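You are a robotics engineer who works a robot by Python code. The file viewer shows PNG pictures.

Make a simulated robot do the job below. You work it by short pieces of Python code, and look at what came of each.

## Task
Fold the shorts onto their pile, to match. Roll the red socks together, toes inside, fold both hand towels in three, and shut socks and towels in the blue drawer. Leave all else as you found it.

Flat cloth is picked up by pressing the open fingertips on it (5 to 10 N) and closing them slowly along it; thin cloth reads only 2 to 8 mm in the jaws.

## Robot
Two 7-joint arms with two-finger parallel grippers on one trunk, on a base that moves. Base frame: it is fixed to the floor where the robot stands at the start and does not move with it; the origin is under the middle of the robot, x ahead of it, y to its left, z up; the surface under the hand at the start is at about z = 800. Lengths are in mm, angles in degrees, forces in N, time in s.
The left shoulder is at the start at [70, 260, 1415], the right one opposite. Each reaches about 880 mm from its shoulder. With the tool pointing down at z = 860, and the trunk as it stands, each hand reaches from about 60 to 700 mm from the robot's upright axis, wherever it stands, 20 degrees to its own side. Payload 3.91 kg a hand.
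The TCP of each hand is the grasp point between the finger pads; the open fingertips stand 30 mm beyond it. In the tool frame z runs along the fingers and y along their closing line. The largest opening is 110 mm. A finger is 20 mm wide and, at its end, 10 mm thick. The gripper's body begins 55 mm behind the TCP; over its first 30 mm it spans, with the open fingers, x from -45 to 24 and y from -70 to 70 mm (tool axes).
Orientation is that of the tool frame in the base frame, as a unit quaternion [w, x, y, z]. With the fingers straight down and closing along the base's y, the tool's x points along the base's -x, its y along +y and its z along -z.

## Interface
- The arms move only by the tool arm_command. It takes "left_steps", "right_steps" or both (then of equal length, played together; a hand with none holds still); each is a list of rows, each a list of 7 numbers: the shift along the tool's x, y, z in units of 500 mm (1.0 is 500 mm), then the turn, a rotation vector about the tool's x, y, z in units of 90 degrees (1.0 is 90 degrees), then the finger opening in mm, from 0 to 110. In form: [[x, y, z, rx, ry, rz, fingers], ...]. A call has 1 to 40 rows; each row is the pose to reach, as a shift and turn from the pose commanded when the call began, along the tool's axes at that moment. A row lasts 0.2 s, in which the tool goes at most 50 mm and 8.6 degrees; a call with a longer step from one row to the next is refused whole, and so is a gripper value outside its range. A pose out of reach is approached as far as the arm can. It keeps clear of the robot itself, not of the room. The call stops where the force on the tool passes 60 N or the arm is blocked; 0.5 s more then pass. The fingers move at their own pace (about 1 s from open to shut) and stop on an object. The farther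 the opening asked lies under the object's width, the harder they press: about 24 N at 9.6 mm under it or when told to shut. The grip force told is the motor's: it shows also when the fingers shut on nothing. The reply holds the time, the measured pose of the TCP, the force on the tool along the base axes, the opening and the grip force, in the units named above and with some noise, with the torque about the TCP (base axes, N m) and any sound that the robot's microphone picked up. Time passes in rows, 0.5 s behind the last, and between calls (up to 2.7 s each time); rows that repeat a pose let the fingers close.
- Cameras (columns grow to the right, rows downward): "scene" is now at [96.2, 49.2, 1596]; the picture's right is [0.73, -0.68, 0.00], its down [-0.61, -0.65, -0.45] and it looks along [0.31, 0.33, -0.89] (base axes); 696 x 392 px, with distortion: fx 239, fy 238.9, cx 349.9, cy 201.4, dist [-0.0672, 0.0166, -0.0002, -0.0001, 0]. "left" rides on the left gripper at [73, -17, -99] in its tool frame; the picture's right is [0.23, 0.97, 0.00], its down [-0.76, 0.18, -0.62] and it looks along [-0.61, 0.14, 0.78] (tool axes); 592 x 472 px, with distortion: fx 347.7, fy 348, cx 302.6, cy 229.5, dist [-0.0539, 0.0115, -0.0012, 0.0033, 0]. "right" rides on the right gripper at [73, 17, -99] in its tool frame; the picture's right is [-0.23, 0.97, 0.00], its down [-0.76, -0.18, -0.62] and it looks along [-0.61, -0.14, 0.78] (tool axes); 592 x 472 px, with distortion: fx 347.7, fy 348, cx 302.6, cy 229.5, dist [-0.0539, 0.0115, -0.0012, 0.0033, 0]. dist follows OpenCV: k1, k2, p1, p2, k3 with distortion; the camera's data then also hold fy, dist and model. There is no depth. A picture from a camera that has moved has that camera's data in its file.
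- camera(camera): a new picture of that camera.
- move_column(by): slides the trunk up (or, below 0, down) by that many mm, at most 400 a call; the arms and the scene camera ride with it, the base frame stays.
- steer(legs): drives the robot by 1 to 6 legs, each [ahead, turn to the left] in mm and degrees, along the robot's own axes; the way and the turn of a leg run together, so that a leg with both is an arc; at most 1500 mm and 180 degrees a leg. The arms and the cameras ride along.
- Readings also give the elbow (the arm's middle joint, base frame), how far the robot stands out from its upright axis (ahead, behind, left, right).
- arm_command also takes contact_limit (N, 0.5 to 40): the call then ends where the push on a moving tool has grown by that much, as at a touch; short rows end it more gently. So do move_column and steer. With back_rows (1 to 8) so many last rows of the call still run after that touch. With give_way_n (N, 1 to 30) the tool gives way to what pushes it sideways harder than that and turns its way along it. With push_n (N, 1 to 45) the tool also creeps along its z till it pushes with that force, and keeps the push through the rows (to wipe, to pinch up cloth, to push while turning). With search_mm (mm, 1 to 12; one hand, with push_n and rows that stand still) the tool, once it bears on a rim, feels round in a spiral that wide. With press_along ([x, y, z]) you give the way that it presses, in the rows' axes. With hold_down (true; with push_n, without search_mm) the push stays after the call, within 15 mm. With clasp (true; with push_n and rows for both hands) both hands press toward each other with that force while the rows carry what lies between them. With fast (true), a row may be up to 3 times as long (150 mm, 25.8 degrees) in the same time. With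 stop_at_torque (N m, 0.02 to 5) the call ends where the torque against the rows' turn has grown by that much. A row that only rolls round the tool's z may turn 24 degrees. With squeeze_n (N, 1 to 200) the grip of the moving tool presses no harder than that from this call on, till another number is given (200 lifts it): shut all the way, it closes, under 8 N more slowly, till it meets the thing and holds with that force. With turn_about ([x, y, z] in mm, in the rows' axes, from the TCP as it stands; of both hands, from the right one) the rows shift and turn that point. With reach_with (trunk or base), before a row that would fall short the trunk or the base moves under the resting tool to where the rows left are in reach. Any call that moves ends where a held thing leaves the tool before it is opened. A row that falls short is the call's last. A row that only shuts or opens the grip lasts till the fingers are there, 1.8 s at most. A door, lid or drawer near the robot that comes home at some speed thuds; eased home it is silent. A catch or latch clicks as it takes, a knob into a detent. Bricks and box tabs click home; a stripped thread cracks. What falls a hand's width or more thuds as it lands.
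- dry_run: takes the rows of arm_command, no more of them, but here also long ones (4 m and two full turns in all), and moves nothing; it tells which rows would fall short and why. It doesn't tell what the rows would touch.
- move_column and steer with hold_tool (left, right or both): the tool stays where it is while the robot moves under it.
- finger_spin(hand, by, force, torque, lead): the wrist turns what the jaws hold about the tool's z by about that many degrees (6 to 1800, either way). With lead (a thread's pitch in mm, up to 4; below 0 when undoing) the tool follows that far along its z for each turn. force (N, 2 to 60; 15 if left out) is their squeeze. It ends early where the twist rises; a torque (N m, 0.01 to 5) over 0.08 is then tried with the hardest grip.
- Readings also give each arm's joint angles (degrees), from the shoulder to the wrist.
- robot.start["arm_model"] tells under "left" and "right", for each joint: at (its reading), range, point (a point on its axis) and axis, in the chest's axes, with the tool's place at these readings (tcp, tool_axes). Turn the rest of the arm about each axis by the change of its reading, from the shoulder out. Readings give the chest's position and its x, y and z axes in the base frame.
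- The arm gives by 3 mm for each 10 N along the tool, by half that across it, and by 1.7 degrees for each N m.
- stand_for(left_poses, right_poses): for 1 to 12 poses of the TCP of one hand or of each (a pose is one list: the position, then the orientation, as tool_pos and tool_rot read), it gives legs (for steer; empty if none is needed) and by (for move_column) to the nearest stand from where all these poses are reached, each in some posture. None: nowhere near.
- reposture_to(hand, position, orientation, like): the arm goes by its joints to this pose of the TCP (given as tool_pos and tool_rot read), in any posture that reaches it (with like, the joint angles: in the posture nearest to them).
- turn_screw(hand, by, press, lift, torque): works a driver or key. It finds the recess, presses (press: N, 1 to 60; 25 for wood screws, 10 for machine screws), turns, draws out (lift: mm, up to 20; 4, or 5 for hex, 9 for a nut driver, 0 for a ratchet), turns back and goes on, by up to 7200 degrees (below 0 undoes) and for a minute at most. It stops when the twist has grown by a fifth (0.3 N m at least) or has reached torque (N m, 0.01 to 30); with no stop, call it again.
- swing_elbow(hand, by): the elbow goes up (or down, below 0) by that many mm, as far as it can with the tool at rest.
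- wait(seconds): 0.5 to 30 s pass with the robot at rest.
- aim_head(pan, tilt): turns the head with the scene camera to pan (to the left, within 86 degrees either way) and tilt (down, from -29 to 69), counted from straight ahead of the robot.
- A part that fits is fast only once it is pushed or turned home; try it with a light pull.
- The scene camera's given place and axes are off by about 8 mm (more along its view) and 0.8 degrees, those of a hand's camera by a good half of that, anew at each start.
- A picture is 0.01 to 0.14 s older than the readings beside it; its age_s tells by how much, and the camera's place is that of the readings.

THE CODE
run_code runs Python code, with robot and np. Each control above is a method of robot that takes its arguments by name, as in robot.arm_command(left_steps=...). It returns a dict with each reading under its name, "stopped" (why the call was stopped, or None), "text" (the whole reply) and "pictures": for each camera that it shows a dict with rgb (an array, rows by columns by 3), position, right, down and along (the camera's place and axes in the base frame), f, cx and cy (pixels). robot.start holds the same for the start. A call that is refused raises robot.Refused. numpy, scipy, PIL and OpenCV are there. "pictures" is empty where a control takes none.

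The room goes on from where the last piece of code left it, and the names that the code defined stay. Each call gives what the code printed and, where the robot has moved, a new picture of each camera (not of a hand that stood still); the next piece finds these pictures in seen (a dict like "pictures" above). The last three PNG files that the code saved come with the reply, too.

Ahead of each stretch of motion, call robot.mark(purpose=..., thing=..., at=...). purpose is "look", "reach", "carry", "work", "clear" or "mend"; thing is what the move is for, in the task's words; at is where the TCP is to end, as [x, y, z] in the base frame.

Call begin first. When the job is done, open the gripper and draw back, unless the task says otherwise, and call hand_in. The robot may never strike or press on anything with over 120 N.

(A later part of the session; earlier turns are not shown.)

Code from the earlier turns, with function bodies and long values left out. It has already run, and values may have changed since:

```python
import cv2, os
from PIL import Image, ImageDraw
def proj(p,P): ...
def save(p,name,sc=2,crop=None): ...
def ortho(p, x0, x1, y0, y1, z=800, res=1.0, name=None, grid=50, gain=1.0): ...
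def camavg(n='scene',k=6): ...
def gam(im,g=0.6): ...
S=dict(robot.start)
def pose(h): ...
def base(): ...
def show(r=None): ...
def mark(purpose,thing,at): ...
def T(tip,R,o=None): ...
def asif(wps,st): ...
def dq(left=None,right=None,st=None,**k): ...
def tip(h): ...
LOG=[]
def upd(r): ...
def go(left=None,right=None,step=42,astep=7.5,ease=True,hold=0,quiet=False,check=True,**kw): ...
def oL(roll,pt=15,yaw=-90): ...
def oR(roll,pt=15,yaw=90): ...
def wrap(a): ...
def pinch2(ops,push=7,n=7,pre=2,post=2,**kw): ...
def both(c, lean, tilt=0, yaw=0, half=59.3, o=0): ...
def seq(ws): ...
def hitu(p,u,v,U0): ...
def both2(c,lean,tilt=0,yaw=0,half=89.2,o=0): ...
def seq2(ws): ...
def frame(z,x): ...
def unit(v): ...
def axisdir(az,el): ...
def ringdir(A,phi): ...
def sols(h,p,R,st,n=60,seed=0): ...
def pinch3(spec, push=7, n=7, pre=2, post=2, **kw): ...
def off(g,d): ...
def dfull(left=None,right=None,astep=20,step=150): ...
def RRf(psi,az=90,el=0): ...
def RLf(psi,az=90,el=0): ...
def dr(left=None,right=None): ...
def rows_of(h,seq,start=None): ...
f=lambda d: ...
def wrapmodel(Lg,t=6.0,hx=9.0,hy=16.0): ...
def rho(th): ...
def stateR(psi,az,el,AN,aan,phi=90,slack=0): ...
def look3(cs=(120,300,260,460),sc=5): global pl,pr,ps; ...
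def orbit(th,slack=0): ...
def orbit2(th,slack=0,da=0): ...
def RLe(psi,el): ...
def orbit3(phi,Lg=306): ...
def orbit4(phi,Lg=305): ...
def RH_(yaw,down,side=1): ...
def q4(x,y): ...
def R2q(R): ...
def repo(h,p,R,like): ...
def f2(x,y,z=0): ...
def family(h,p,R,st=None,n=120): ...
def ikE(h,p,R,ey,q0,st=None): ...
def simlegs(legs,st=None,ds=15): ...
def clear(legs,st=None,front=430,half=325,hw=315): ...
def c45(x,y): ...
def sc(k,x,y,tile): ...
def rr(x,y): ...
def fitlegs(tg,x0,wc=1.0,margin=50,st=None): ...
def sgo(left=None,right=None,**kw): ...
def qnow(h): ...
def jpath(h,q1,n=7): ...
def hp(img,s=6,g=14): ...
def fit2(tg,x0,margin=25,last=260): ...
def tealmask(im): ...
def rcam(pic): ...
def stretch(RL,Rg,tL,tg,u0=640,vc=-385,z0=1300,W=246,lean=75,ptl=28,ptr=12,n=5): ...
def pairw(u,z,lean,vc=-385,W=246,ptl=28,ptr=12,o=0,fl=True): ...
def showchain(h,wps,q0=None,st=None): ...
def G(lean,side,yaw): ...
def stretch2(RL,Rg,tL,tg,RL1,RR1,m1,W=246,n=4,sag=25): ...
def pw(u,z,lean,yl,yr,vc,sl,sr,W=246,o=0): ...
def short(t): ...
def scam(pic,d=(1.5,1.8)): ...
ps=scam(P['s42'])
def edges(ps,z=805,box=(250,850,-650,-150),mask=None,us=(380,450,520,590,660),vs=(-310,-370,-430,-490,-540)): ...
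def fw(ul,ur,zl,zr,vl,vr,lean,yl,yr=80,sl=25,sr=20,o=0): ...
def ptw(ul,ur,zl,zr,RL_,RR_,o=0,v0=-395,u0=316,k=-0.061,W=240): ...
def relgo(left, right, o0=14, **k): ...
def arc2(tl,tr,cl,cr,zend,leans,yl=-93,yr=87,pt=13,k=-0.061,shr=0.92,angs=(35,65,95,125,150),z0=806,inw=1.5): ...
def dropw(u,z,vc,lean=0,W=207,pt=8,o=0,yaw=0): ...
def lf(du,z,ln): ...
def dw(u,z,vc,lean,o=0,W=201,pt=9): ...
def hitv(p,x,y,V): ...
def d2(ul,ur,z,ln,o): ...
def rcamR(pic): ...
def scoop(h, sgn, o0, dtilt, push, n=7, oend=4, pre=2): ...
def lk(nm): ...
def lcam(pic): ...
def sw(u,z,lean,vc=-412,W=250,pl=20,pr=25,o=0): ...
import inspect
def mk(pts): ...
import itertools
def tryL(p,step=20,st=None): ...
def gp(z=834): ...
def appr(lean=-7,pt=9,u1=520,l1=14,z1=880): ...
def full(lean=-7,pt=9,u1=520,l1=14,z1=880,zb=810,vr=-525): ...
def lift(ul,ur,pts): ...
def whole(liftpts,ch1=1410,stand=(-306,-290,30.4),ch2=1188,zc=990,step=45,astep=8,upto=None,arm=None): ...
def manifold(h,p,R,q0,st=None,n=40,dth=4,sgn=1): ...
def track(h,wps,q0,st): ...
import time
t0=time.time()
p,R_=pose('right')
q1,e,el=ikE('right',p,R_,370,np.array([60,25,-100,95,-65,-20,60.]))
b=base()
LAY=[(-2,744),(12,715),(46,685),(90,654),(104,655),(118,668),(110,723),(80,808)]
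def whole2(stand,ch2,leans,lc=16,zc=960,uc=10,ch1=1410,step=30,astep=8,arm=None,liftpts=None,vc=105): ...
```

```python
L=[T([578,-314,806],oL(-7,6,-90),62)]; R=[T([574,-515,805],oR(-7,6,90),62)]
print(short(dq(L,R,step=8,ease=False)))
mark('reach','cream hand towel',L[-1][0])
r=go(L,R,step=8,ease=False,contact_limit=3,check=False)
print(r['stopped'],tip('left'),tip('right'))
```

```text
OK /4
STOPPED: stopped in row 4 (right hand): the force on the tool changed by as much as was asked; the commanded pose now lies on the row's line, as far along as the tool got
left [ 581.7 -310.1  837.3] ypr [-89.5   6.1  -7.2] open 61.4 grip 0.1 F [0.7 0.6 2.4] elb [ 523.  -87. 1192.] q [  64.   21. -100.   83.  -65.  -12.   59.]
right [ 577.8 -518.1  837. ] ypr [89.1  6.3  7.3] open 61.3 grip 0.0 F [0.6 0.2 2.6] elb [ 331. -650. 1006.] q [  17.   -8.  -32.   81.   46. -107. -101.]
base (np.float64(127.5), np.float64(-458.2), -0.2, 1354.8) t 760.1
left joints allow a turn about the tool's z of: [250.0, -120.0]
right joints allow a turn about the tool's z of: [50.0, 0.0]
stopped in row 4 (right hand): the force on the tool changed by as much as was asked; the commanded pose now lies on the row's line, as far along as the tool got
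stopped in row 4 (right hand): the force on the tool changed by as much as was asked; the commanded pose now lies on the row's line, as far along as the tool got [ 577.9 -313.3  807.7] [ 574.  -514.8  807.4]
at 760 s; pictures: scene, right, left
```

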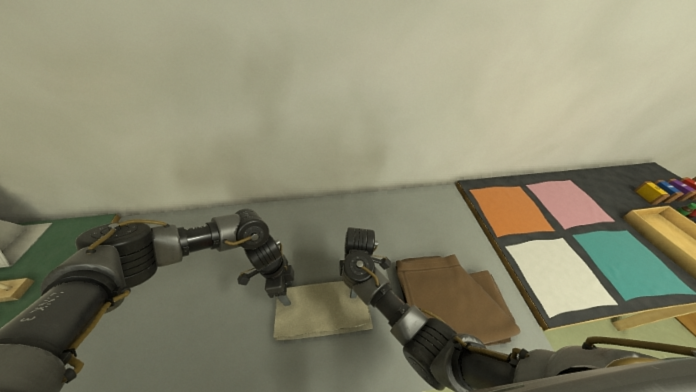

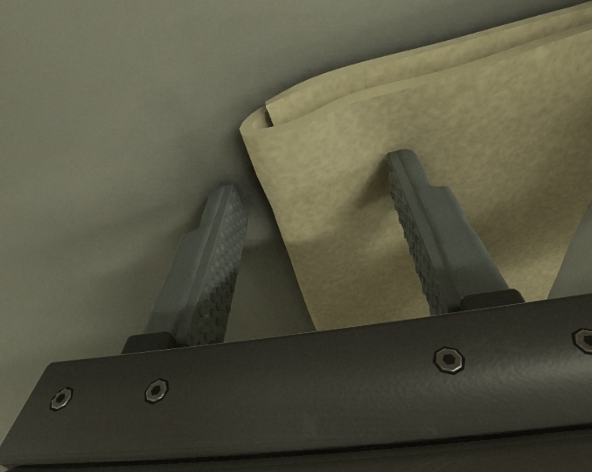

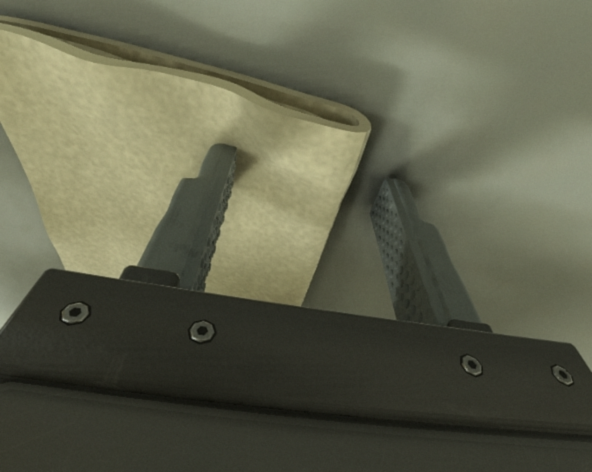

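```python
L=[T([551,-313,805],oL(-7,6,-90),0)]; R=[T([547,-515,805],oR(-7,6,90),0)]
t=dq(L,R,step=4,ease=False); print(short(t)); assert t.startswith('OK')
mark('reach','cream hand towel',L[-1][0])
r=pinch3({'left':(62,0,[-27,0,0]),'right':(62,0,[-27,0,0])},push=6,n=8,pre=1,post=2)
look3((220,392,230,430),5)
```

```text
OK /7
left [ 555.4 -311.5  839.5] ypr [-89.5   6.3  -6.6] open 8.6 grip 23.5 F [ 2.4 -1.1  6.3] elb [ 517.  -75. 1187.] q [  63.   23. -100.   90.  -66.  -16.   64.]
right [ 551.  -517.7  839.2] ypr [89.2  6.1  7.2] open 9.6 grip 23.8 F [2.6 1.8 5.3] elb [ 312. -665.  996.] q [  14.   -5.  -36.   87.   46. -109.  -98.]
base (np.float64(127.5), np.float64(-458.2), -0.2, 1354.8) t 762.5
left_mean force: [2.51, 0.12, 6.55]
right_mean force: [1.56, 3.01, 5.57]
left joints allow a turn about the tool's z of: [250.0, -110.0]
right joints allow a turn about the tool's z of: [40.0, -70.0]
[array([ 552. , -314.8,  809.9]), array([ 547.3, -514.4,  809.6])]
at 763 s; pictures: scene, right, left, a.png, b.png, c.png
```

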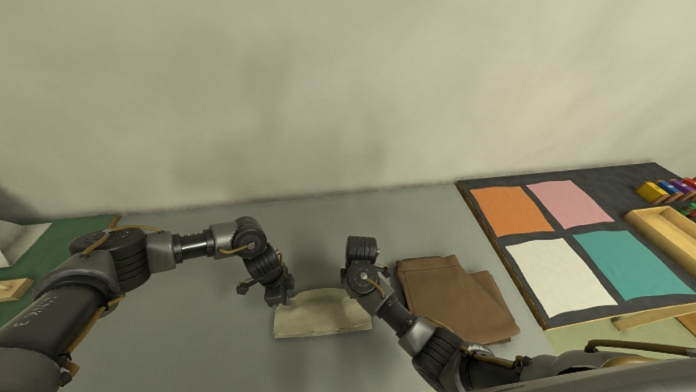

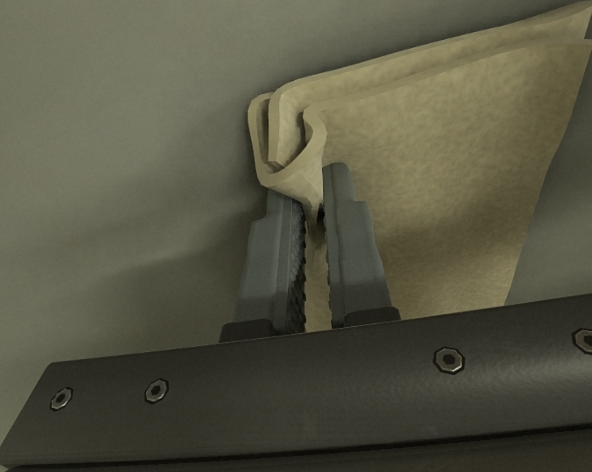

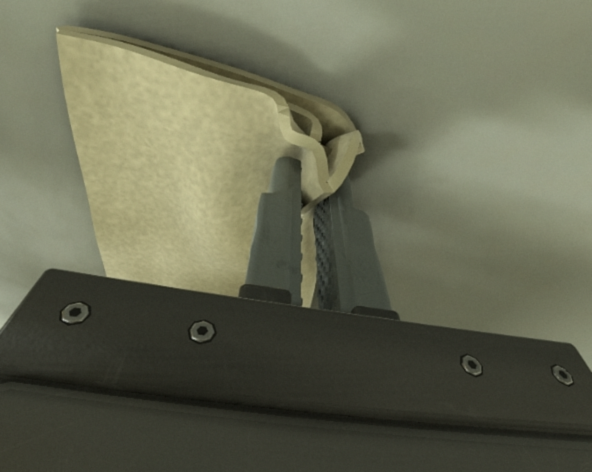

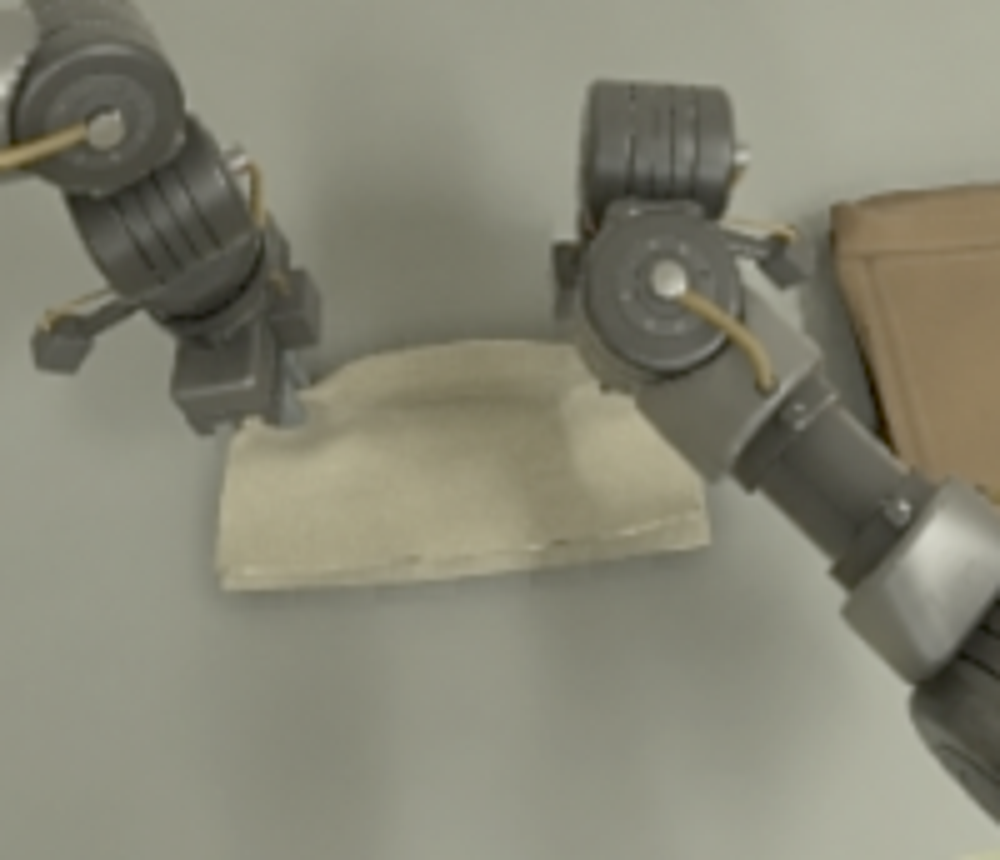

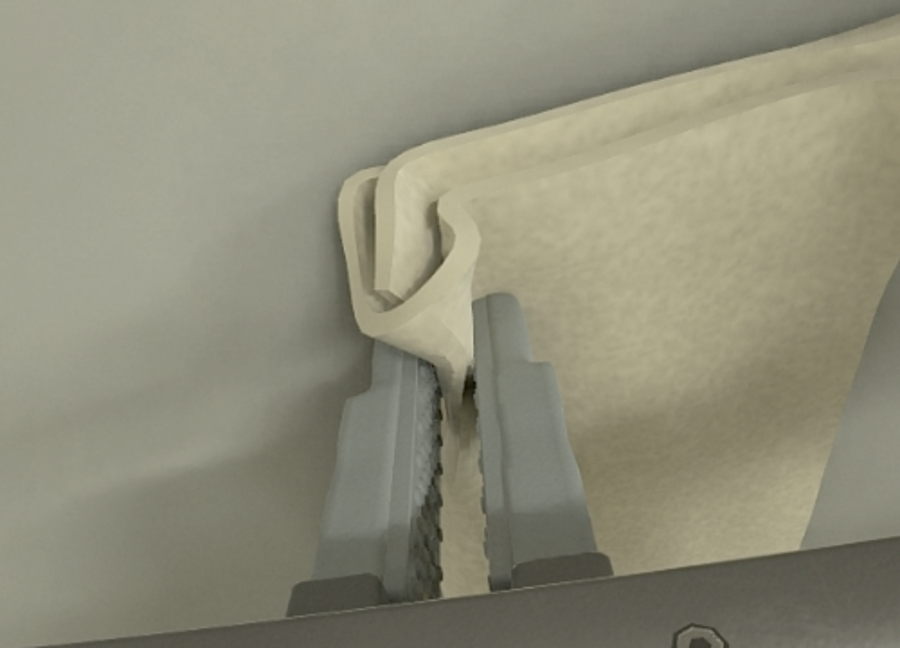

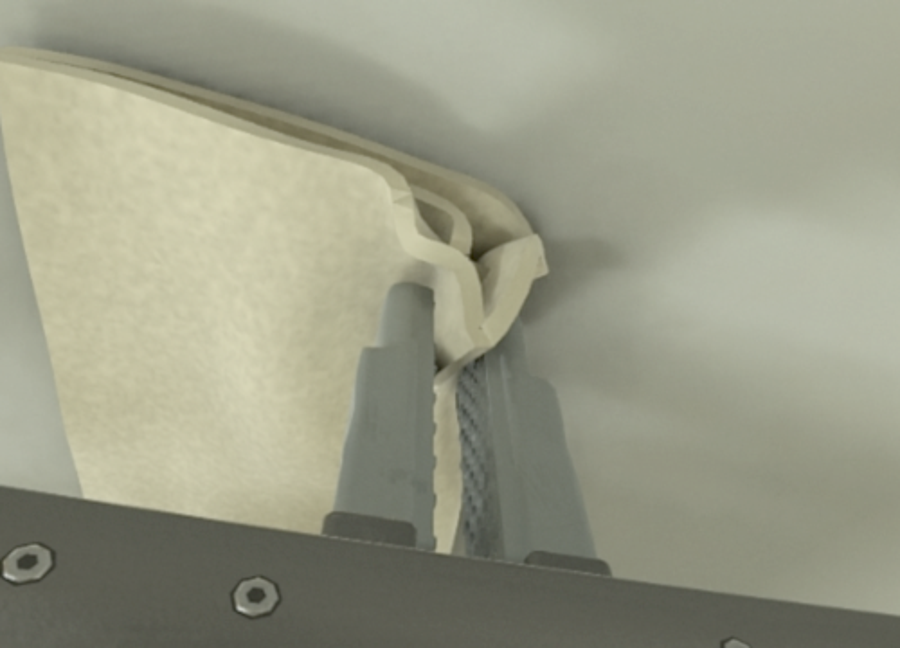

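```python
b=base()
def whole3(stand,ch2,leans,liftpts,lc=14,zc=960,uc=10,ch1=1410,step=30,astep=8,vc=105):
    L=[];R=[]
    for du,z,ln,pt,ch in liftpts:
        l,r=lift(551,548,[(du,z,ln,pt)]); st=(b[0],b[1],b[2],ch); L+=asif(l,st); R+=asif(r,st)
    l,r=dw(uc,zc,vc,lc); st=(*stand,ch1); L+=asif([l],st); R+=asif([r],st)
    st=(*stand,ch2)
    for (u,z),ln in zip(LAY,leans):
        l,r=dw(u,z,vc,ln); L+=asif([l],st); R+=asif([r],st)
    return short(dq(L,R,step=step,astep=astep))
lp=[(-8,850,-3,7,1355),(-24,895,6,8,1355),(-10,925,13,9,1355)]
l,r=lift(551,548,[x[:4] for x in lp]); print(short(dq(l,r,step=22)))
for stand in ((-420,105,0),(-420,135,0),(-410,135,0),(-420,80,4),(-410,40,9),(-400,0,14)):
    print(stand,whole3(stand,1200,(6,2,-2,-4,-4,-4,2,14),lp,zc=975,ch1=1405))
for legs in ([[-190,0],[-305,-60],[-150,-30],[-270,0],[0,90]],[[-250,0],[-480,-90],[-270,0],[0,90]]):
    c,e=clear(legs); print({k:v for k,v in c.items() if v<500},e)
print({k:S[k] for k in S if 'stand' in k or 'out' in k})
```

```text
OK /7
(-420, 105, 0) right  13 (row 13: the arm would meet the robot's body;  28.0 mm and 0.0 ) /19
(-420, 135, 0) OK /20
(-410, 135, 0) OK /20
(-420, 80, 4) OK /19
(-410, 40, 9) OK /19
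(-400, 0, 14) OK /20
{'blackleg': 378, 'drawerR': 8, 'drawerL': 84, 'handle': -28, 'greenleg': 350} [-351.  102.   -0.]
{'blackleg': 378, 'drawerR': 27, 'drawerL': 137, 'handle': 46, 'greenleg': 409} [-426.  119.   -0.]
{'stands out': [540.0, 280.0, 450.0, 320.0], "right joints allow a turn about the tool's z of": [40.0, -70.0], "left joints allow a turn about the tool's z of": [250.0, -110.0], 'right hand out of reach, approached as far as the arm can': 'row 1', 'left hand out of reach, approached as far as the arm can': "row 8 (row 8: the arm would meet the robot's body; short by 8.0 mm and 6.0 degrees)"}
at 763 s; pictures: scene
```

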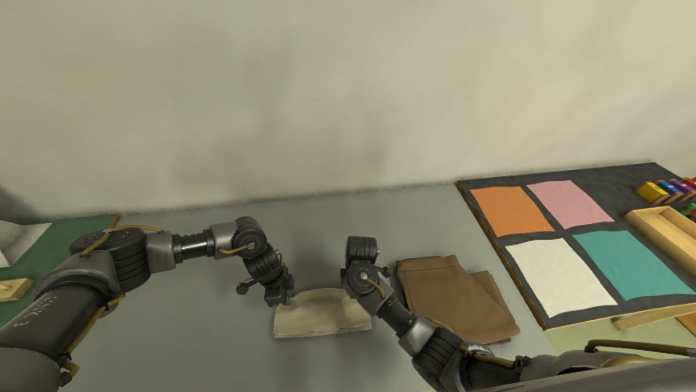

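```python
l,r=lift(551,548,[x[:4] for x in lp])
mark('carry','cream hand towel',l[-1][0]+np.array([0,0,50]))
sgo(l,r,step=22)
r=upd(robot.move_column(by=50)); show(r)
print(tip('left'),tip('right'))
look3((180,392,230,430),4)
```

```text
left [ 534.3 -309.1  951.6] ypr [-91.9   8.8  12.6] open 7.9 grip 20.9 F [ 0.  -0.7 -0.1] elb [ 529.  -40. 1251.] q [  74.   29. -102.  124.  -71.  -36.   88.]
right [ 530.8 -519.6  951.3] ypr [ 91.7   8.7 -12.7] open 9.0 grip 22.8 F [ 0.5  1.5 -0.8] elb [ 328. -757. 1001.] q [  18.   10.  -56.  119.   44. -112.  -74.]
base (np.float64(127.5), np.float64(-458.2), -0.2, 1355.0) t 764.4
left joints allow a turn about the tool's z of: [260.0, -80.0]
right joints allow a turn about the tool's z of: [10.0, -100.0]
left [ 533.9 -308.8 1001.3] ypr [-91.9   8.7  12.6] open 7.9 grip 20.7 F [ 0.  -1.2  0.1] elb [ 529.  -40. 1302.] q [  74.   29. -103.  124.  -71.  -36.   89.]
right [ 531.  -519.5 1000.9] ypr [ 91.7   8.8 -12.8] open 9.0 grip 22.6 F [ 0.5  2.1 -1.2] elb [ 328. -757. 1051.] q [  18.   10.  -56.  119.   44. -112.  -74.]
base (np.float64(127.5), np.float64(-458.2), -0.2, 1404.5) t 765.9
[ 540.3 -313.4  972.4] [ 537.6 -514.8  972. ]
at 767 s; pictures: scene, right, left, a.png, b.png, c.png
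```

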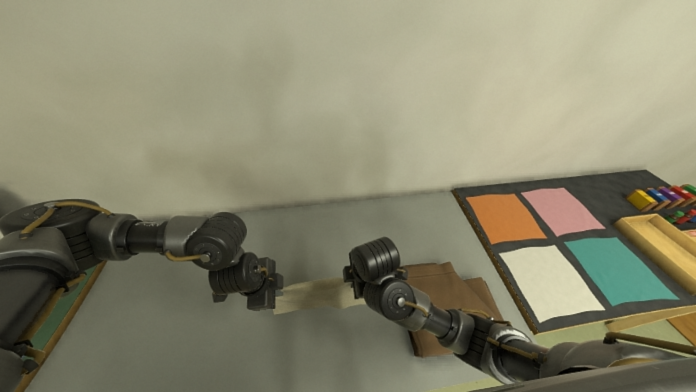

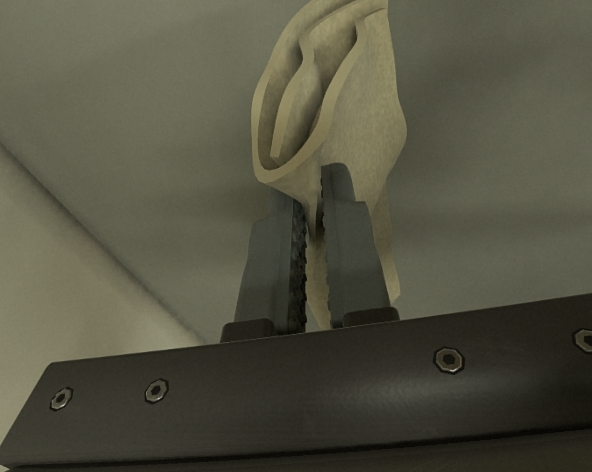

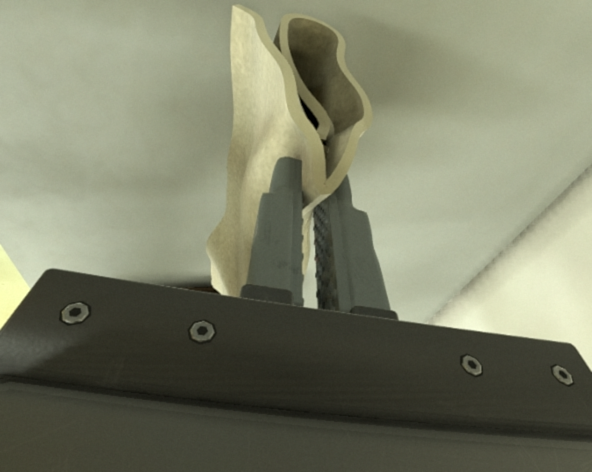

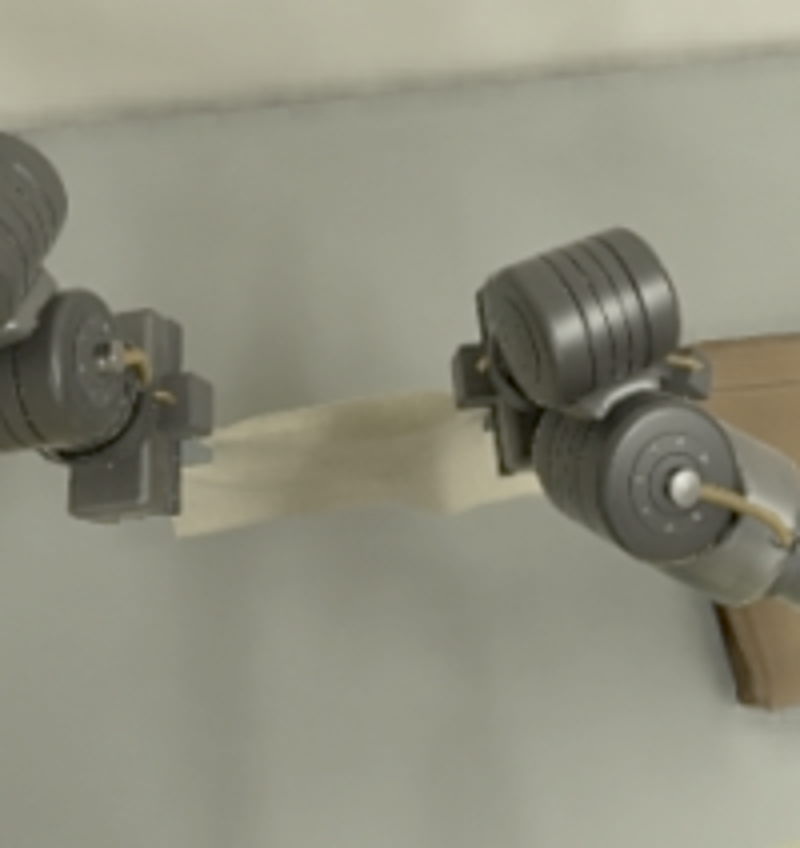

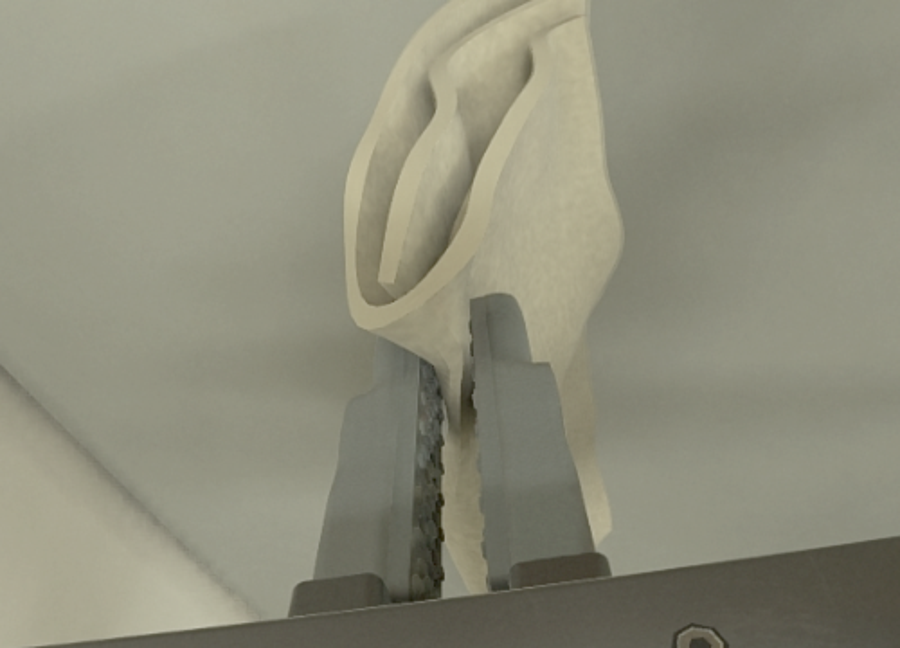

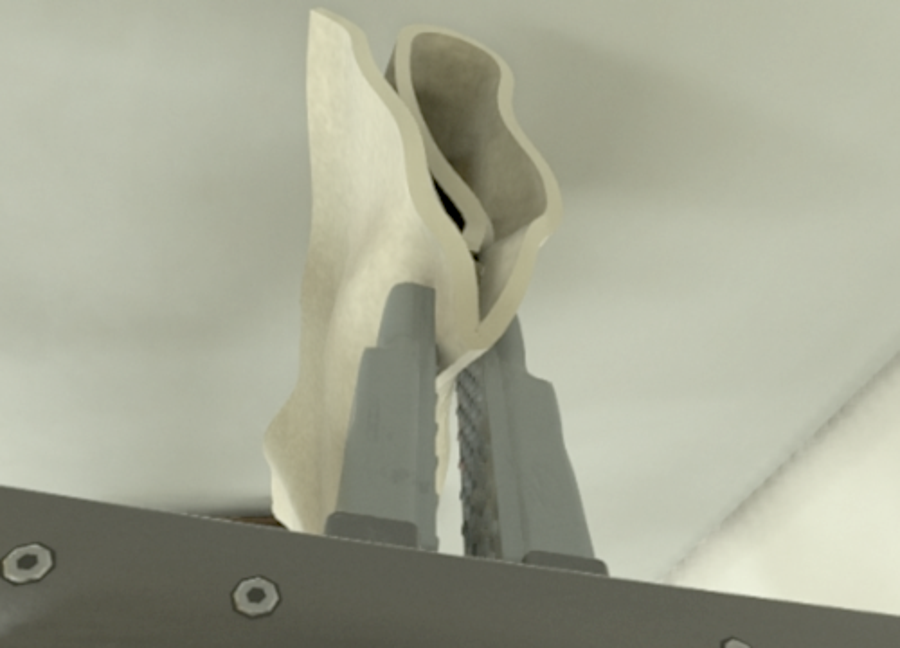

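```python
def orthov(p,v,u0,u1,z0,z1,res,name,gain=1.0,grid=20):
    us=np.arange(u0,u1,res); zs=np.arange(z1,z0,-res); Z,U=np.meshgrid(zs,us,indexing='ij')
    uv=proj(p,np.stack([U.ravel(),np.full(U.size,v),Z.ravel()],1)).astype(np.float32)
    im=cv2.remap(p['rgb'],uv[:,0].reshape(U.shape),uv[:,1].reshape(U.shape),cv2.INTER_CUBIC)
    I=Image.fromarray(np.clip(im*float(gain),0,255).astype(np.uint8)); D=ImageDraw.Draw(I,'RGBA')
    for z in np.arange(np.ceil(z0/grid)*grid,z1,grid):
        r=(z1-z)/res; D.line([(0,r),(I.width,r)],fill=(0,255,255,80)); D.text((2,r-10),str(int(z)),fill=(255,255,0,255))
    for u in np.arange(np.ceil(u0/grid)*grid,u1,grid):
        c=(u-u0)/res; D.line([(c,0),(c,I.height)],fill=(0,255,255,80)); D.text((c+2,2),str(int(u)),fill=(255,255,0,255))
    I.save(name)
pl=camavg('left',4); pr=camavg('right',4)
print(lcam(pl)['position'],rcam(pr)['position'])
orthov(lcam(pl),-279,470,610,820,1020,0.25,'a.png',1.1); orthov(rcam(pr),-551,470,610,820,1020,0.25,'b.png',1.5)
save(gam(pl['rgb'],0.8)[0:300,190:410],'c.png',3.5)
```

```text
[ 496.5 -222.  1081.5] [ 500.5 -608.4 1075.3]
at 767 s; pictures: a.png, b.png, c.png
```

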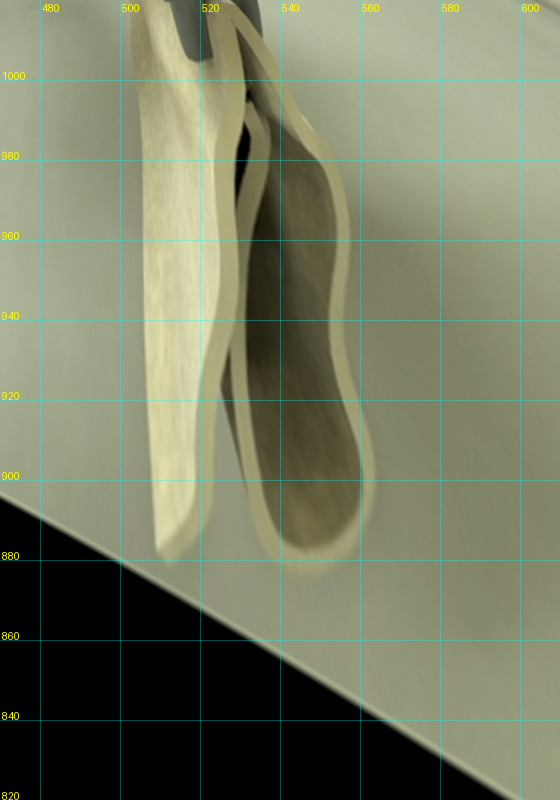

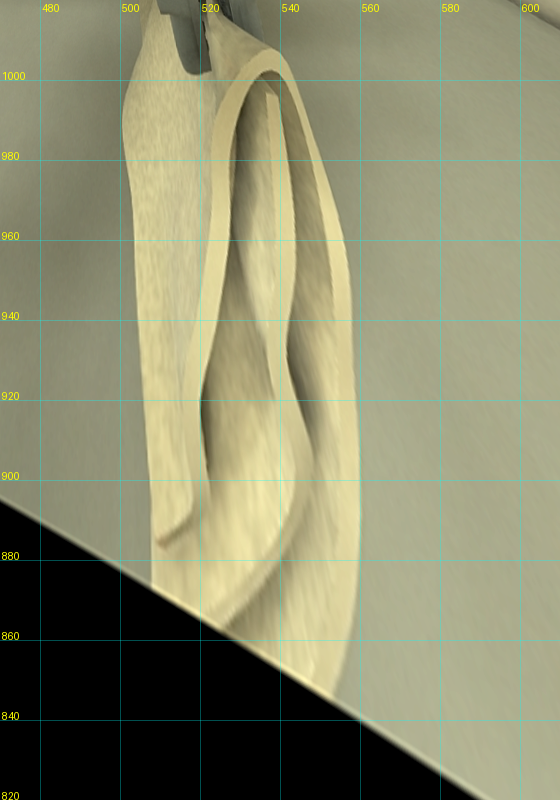

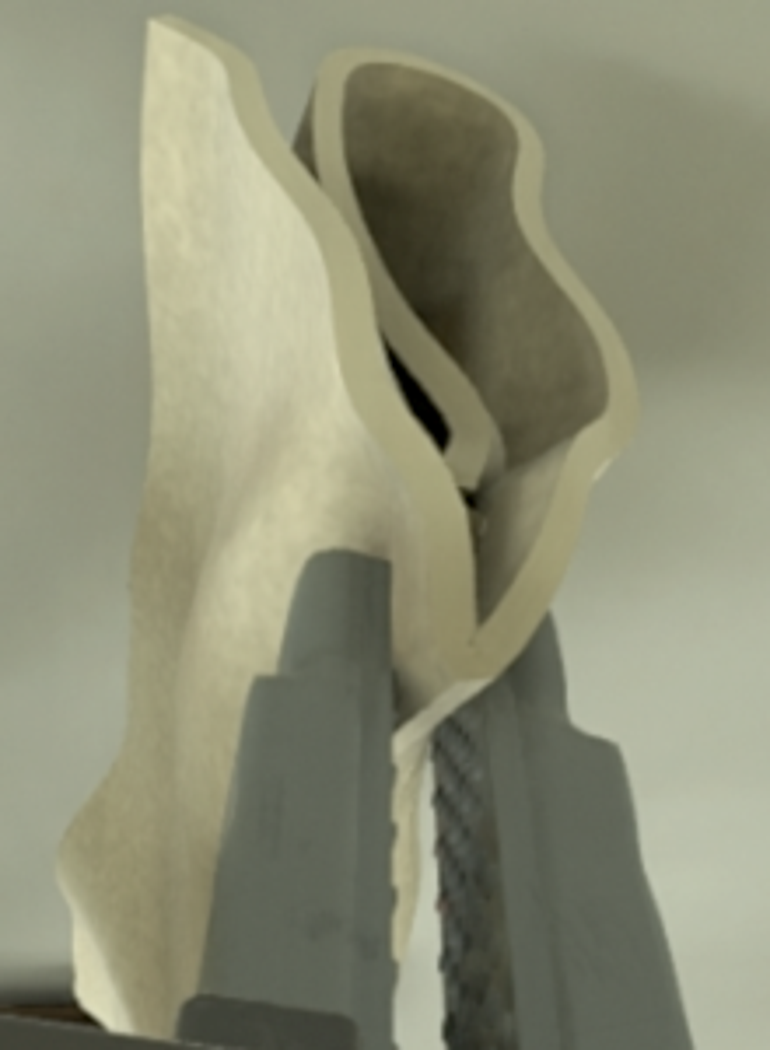

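```python
legs=[[-250,0],[-444,-90],[-195,0],[0,101]]
c,e=clear(legs); print({k:v for k,v in c.items() if v<500},e)
mark('carry','cream hand towel',[10,105,1000])
r=upd(robot.steer(legs=legs)); show(r)
r=upd(robot.aim_head(pan=0,tilt=60))
print(tip('left'),tip('right'))
look3((120,392,200,500),3)
```

```text
{'blackleg': 378, 'drawerR': 27, 'drawerL': 176, 'handle': 32, 'greenleg': 437} [-403.   21.   11.]
left [ -44.6  254.1 1001.1] ypr [-79.7   8.6  12.7] open 7.6 grip 20.7 F [ 0.3 -0.8  0.2] elb [-108.  516. 1301.] q [  74.   29. -103.  124.  -71.  -36.   89.]
right [  -2.5   47.6 1000.6] ypr [103.8   8.8 -13. ] open 8.7 grip 22.1 F [ 0.1  1.8 -0.9] elb [-151. -228. 1050.] q [  18.   10.  -56.  119.   43. -111.  -73.]
base (np.float64(-411.6), np.float64(26.0), 12.2, 1404.5) t 778.6
cut short: leg 2
[-38.1 251.2 972.5] [  1.9  54.1 972. ]
at 780 s; pictures: scene, right, left, a.png, b.png, c.png
```

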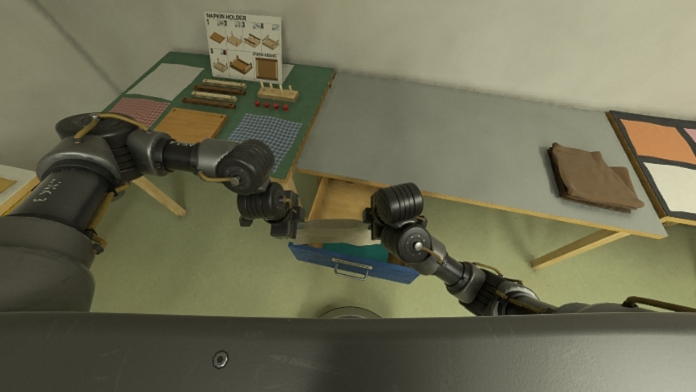

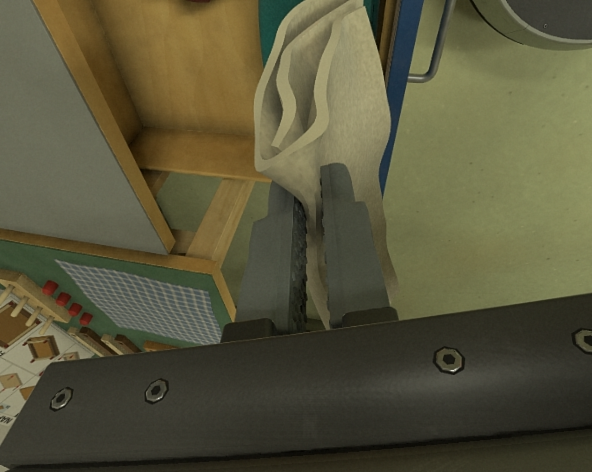

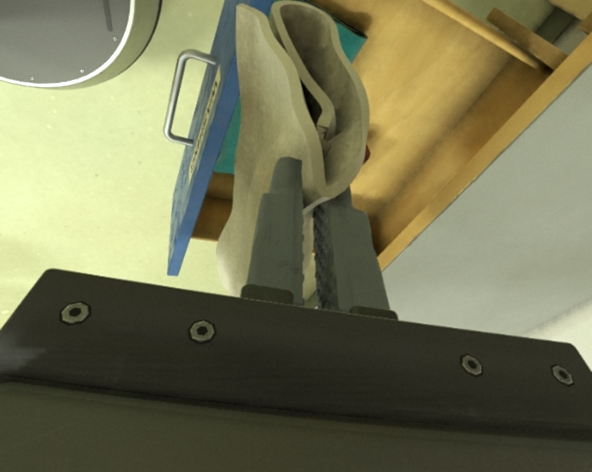

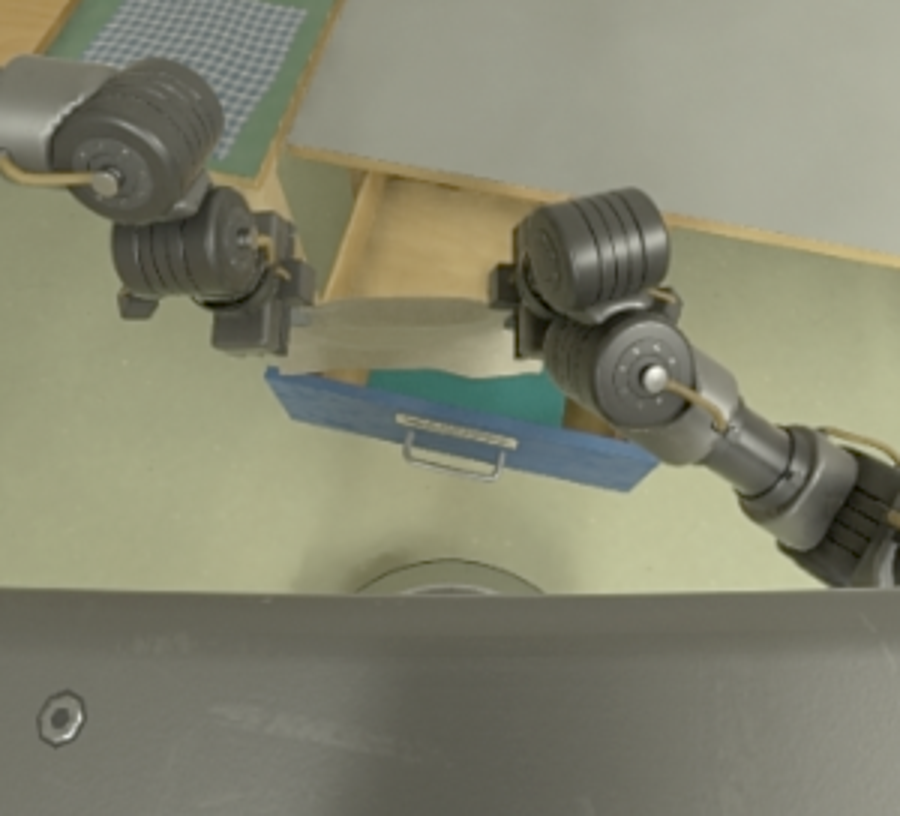

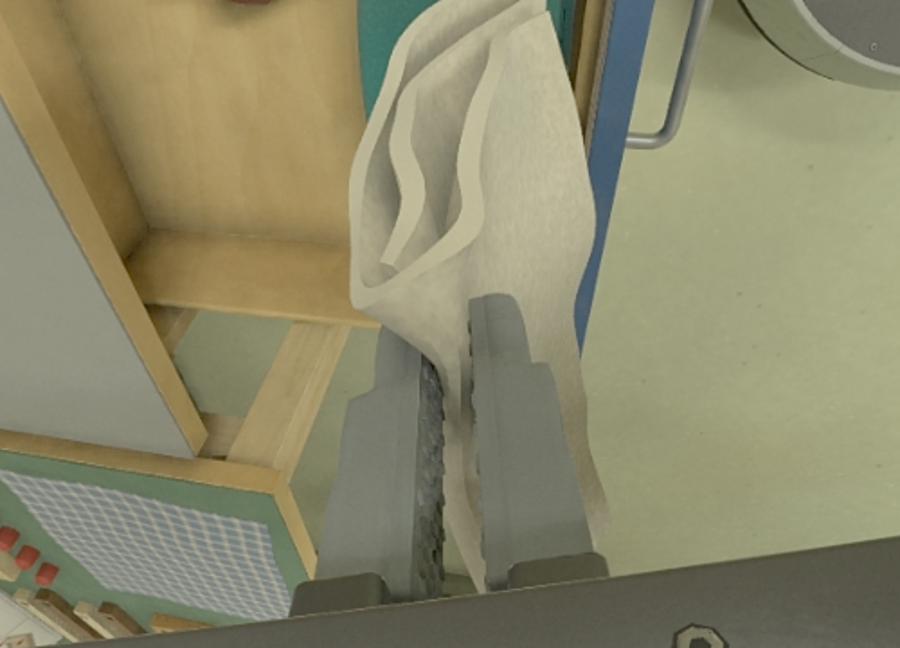

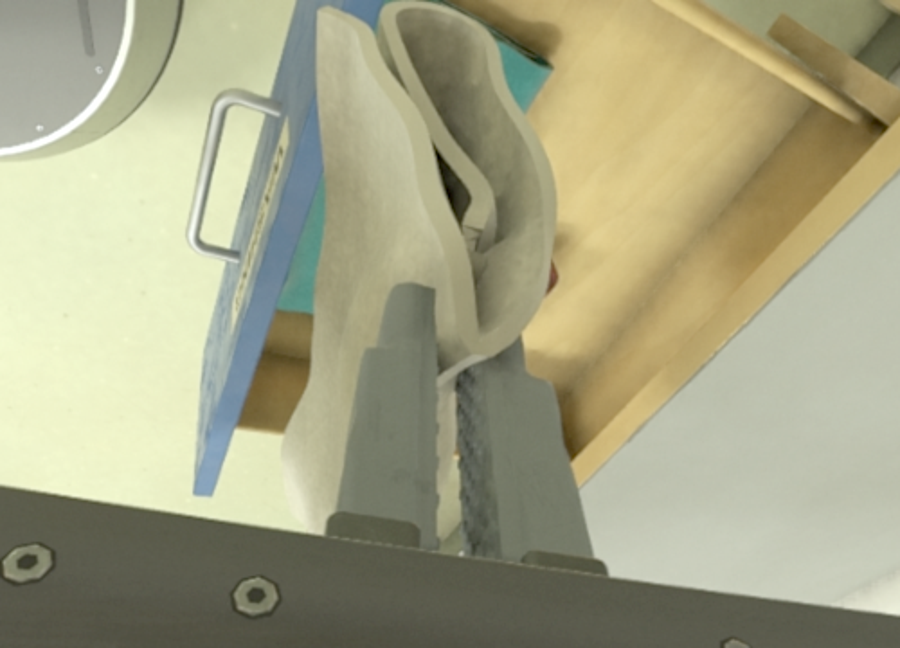

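```python
print(LOG[-2]); 
sp=scam(ps,(0.5,1.85))
ortho(sp,-150,350,-200,400,z=765,res=0.6,name='a.png',grid=20,gain=1.3)
ortho(lcam(pl),-150,350,-200,400,z=765,res=0.6,name='b.png',grid=20,gain=1.0)
ortho(rcam(pr),-150,350,-200,400,z=765,res=0.6,name='c.png',grid=20,gain=1.3)
```

```text
clock: 778.6
left_tool_pos: [-140.4, 216.5, 1001.1]
left_tool_rot: [0.118, 0.463, 0.876, 0.062]
left_contact_force: [0.6, -0.6, 0.2]
left_wrist_torque: [-0.07, -0.02, -0.14]
left_opening: 7.6
left_grasp_force: 20.7
left_joint angles: [73.8, 28.7, -102.7, 123.8, -71.1, -36.2, 89.0]
left_elbow: [-301.0, 433.0, 1301.0]
right_tool_pos: [-20.9, 42.8, 1000.6]
right_tool_rot: [-0.135, 0.882, -0.451, -0.018]
right_contact_force: [-0.6, 1.7, -0.9]
right_wrist_torque: [-0.02, 0.05, -0.12]
right_opening: 8.7
right_grasp_force: 22.1
right_joint angles: [17.5, 10.2, -55.9, 119.4, 43.4, -111.3, -73.2]
right_elbow: [-50.0, -269.0, 1050.0]
trunk travel left (down, up): [-915.0, 25.0]
robot x, y, heading: [-389.0, -136.9, 35.2]
stands out: [470.0, 280.0, 480.0, 380.0]
chest position: [-386.7, -137.3, 1404.5]
chest axes: [[0.8164, 0.5775, -0.0008], [-0.5775, 0.8164, 0.0004], [0.0009, 0.0002, 1.0]]
head pan, tilt: [-8.0, 48.0]
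cut short: leg 2
at 780 s; pictures: a.png, b.png, c.png
```

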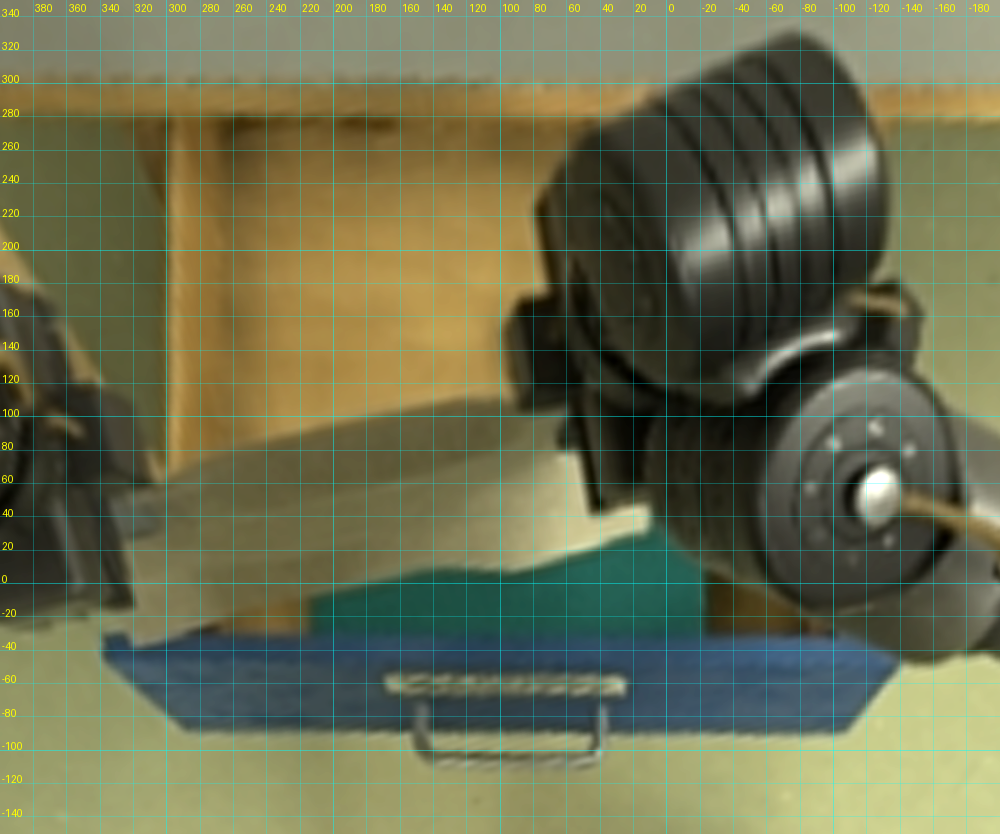

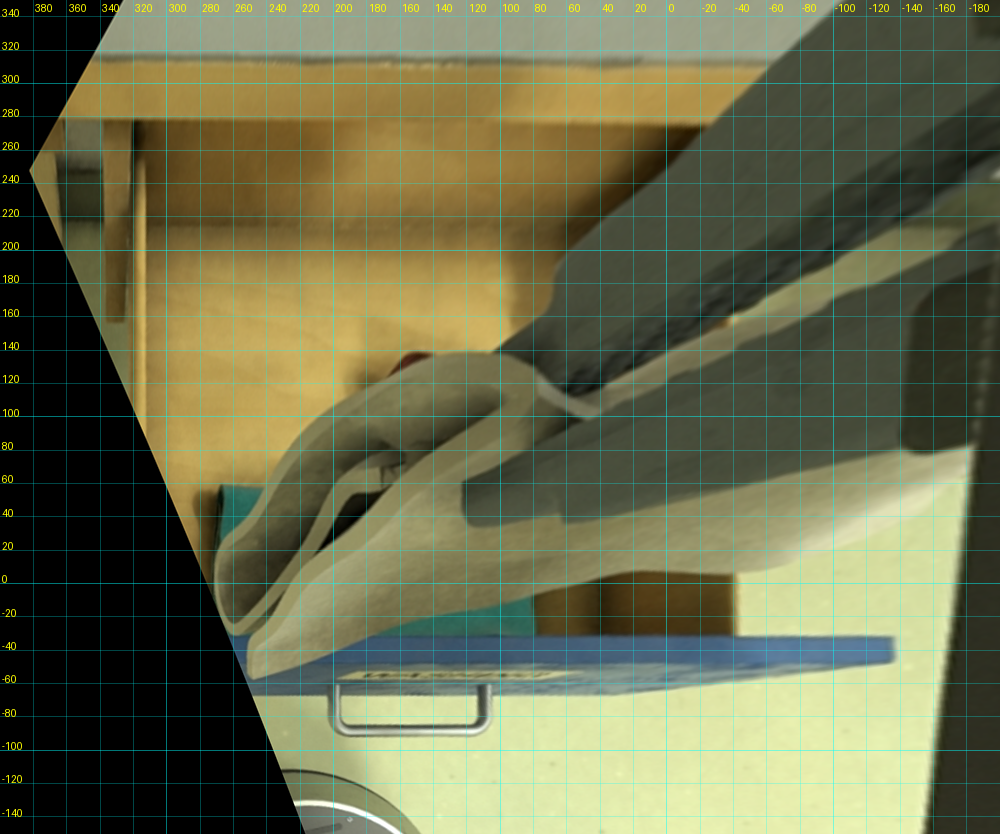

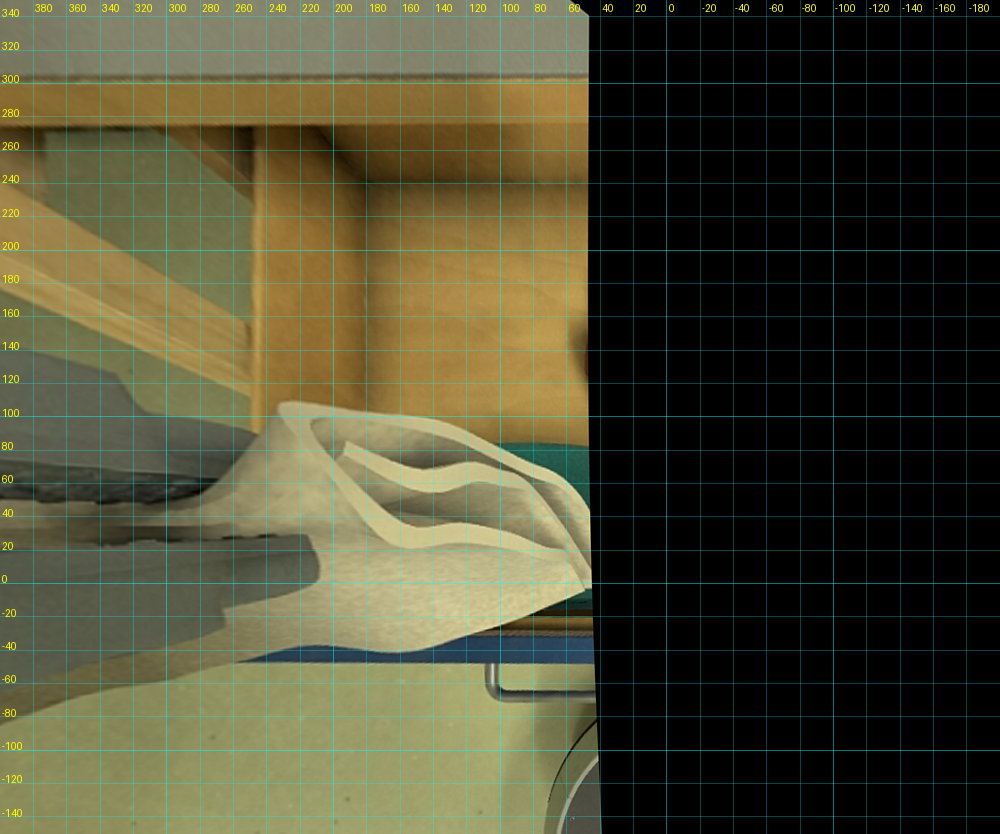

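```python
S.pop('cut short',None)
b=base()
def lay(ch2,pts,pre=(22,975,13),vc=105,step=20):
    l,r=dw(pre[0],pre[1],vc,pre[2]); L=[l];R=[r]; st=(b[0],b[1],b[2],ch2)
    for u,z,ln in pts:
        l,r=dw(u,z,vc,ln); L+=asif([l],st); R+=asif([r],st)
    return short(dq(L,R,step=step))
for ch2 in (1190,1200,1215):
  for leans in ((6,2,-2,-4,-4,-4,2,14),(4,-2,-5,-7,-7,-7,0,12)):
    print(ch2,leans[:4],lay(ch2,[(u,z,ln) for (u,z),ln in zip(LAY,leans)]))
```

```text
1190 (6, 2, -2, -4) right  22, 23 (row 22: joint 6 at its end ;  8.0 mm and 1.0 ) /23
1190 (4, -2, -5, -7) right  21, 22, 23 (row 21: the arm would meet the robot's body;  14.0 mm and 2.0 ) /23
1200 (6, 2, -2, -4) OK /23
1200 (4, -2, -5, -7) right  22, 23 (row 22: joint 6 at its end ;  6.0 mm and 1.0 ) /23
1215 (6, 2, -2, -4) OK /24
1215 (4, -2, -5, -7) OK /24
at 780 s; pictures: scene
```

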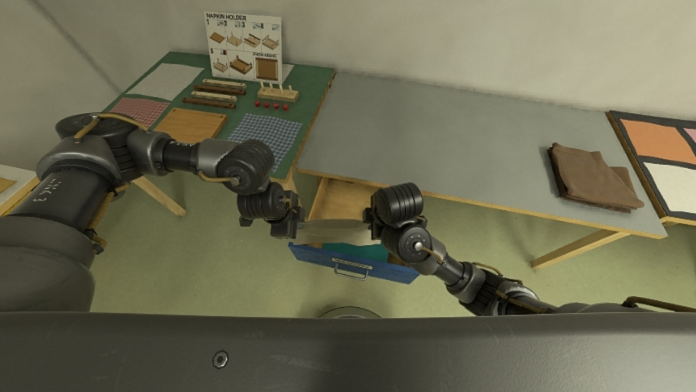

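```python
l,r=dw(24,968,105,11)
mark('carry','cream hand towel',l[0]+np.array([0,0,-190]))
sgo([l],[r],step=25,quiet=True)
r=upd(robot.move_column(by=-190)); show(r)
print(tip('left'),tip('right'))
look3((120,392,200,500),3)
orthov(lcam(pl),241,-60,160,600,820,0.3,'b.png',1.1); orthov(rcam(pr),-32,-60,160,600,820,0.3,'c.png',1.4)
```

```text
left [ 19.2 210.1 807.4] ypr [-91.8   8.9  11.3] open 7.6 grip 20.8 F [-0.1  0.  -0.1] elb [ -81.  478. 1114.] q [  75.   22. -100.  108.  -66.  -26.   68.]
right [ 19.2   0.3 807.4] ypr [ 91.9   8.8 -11.5] open 8.6 grip 21.9 F [ 0.7  1.2 -0.6] elb [-147. -259.  864.] q [  17.   15.  -52.  121.   46. -113.  -68.]
base (np.float64(-411.5), np.float64(25.9), 12.2, 1214.0) t 784.8
[ 24.9 205.4 778.3] [ 25.1   5.  778.3]
at 785 s; pictures: scene, right, left, a.png, b.png, c.png
```

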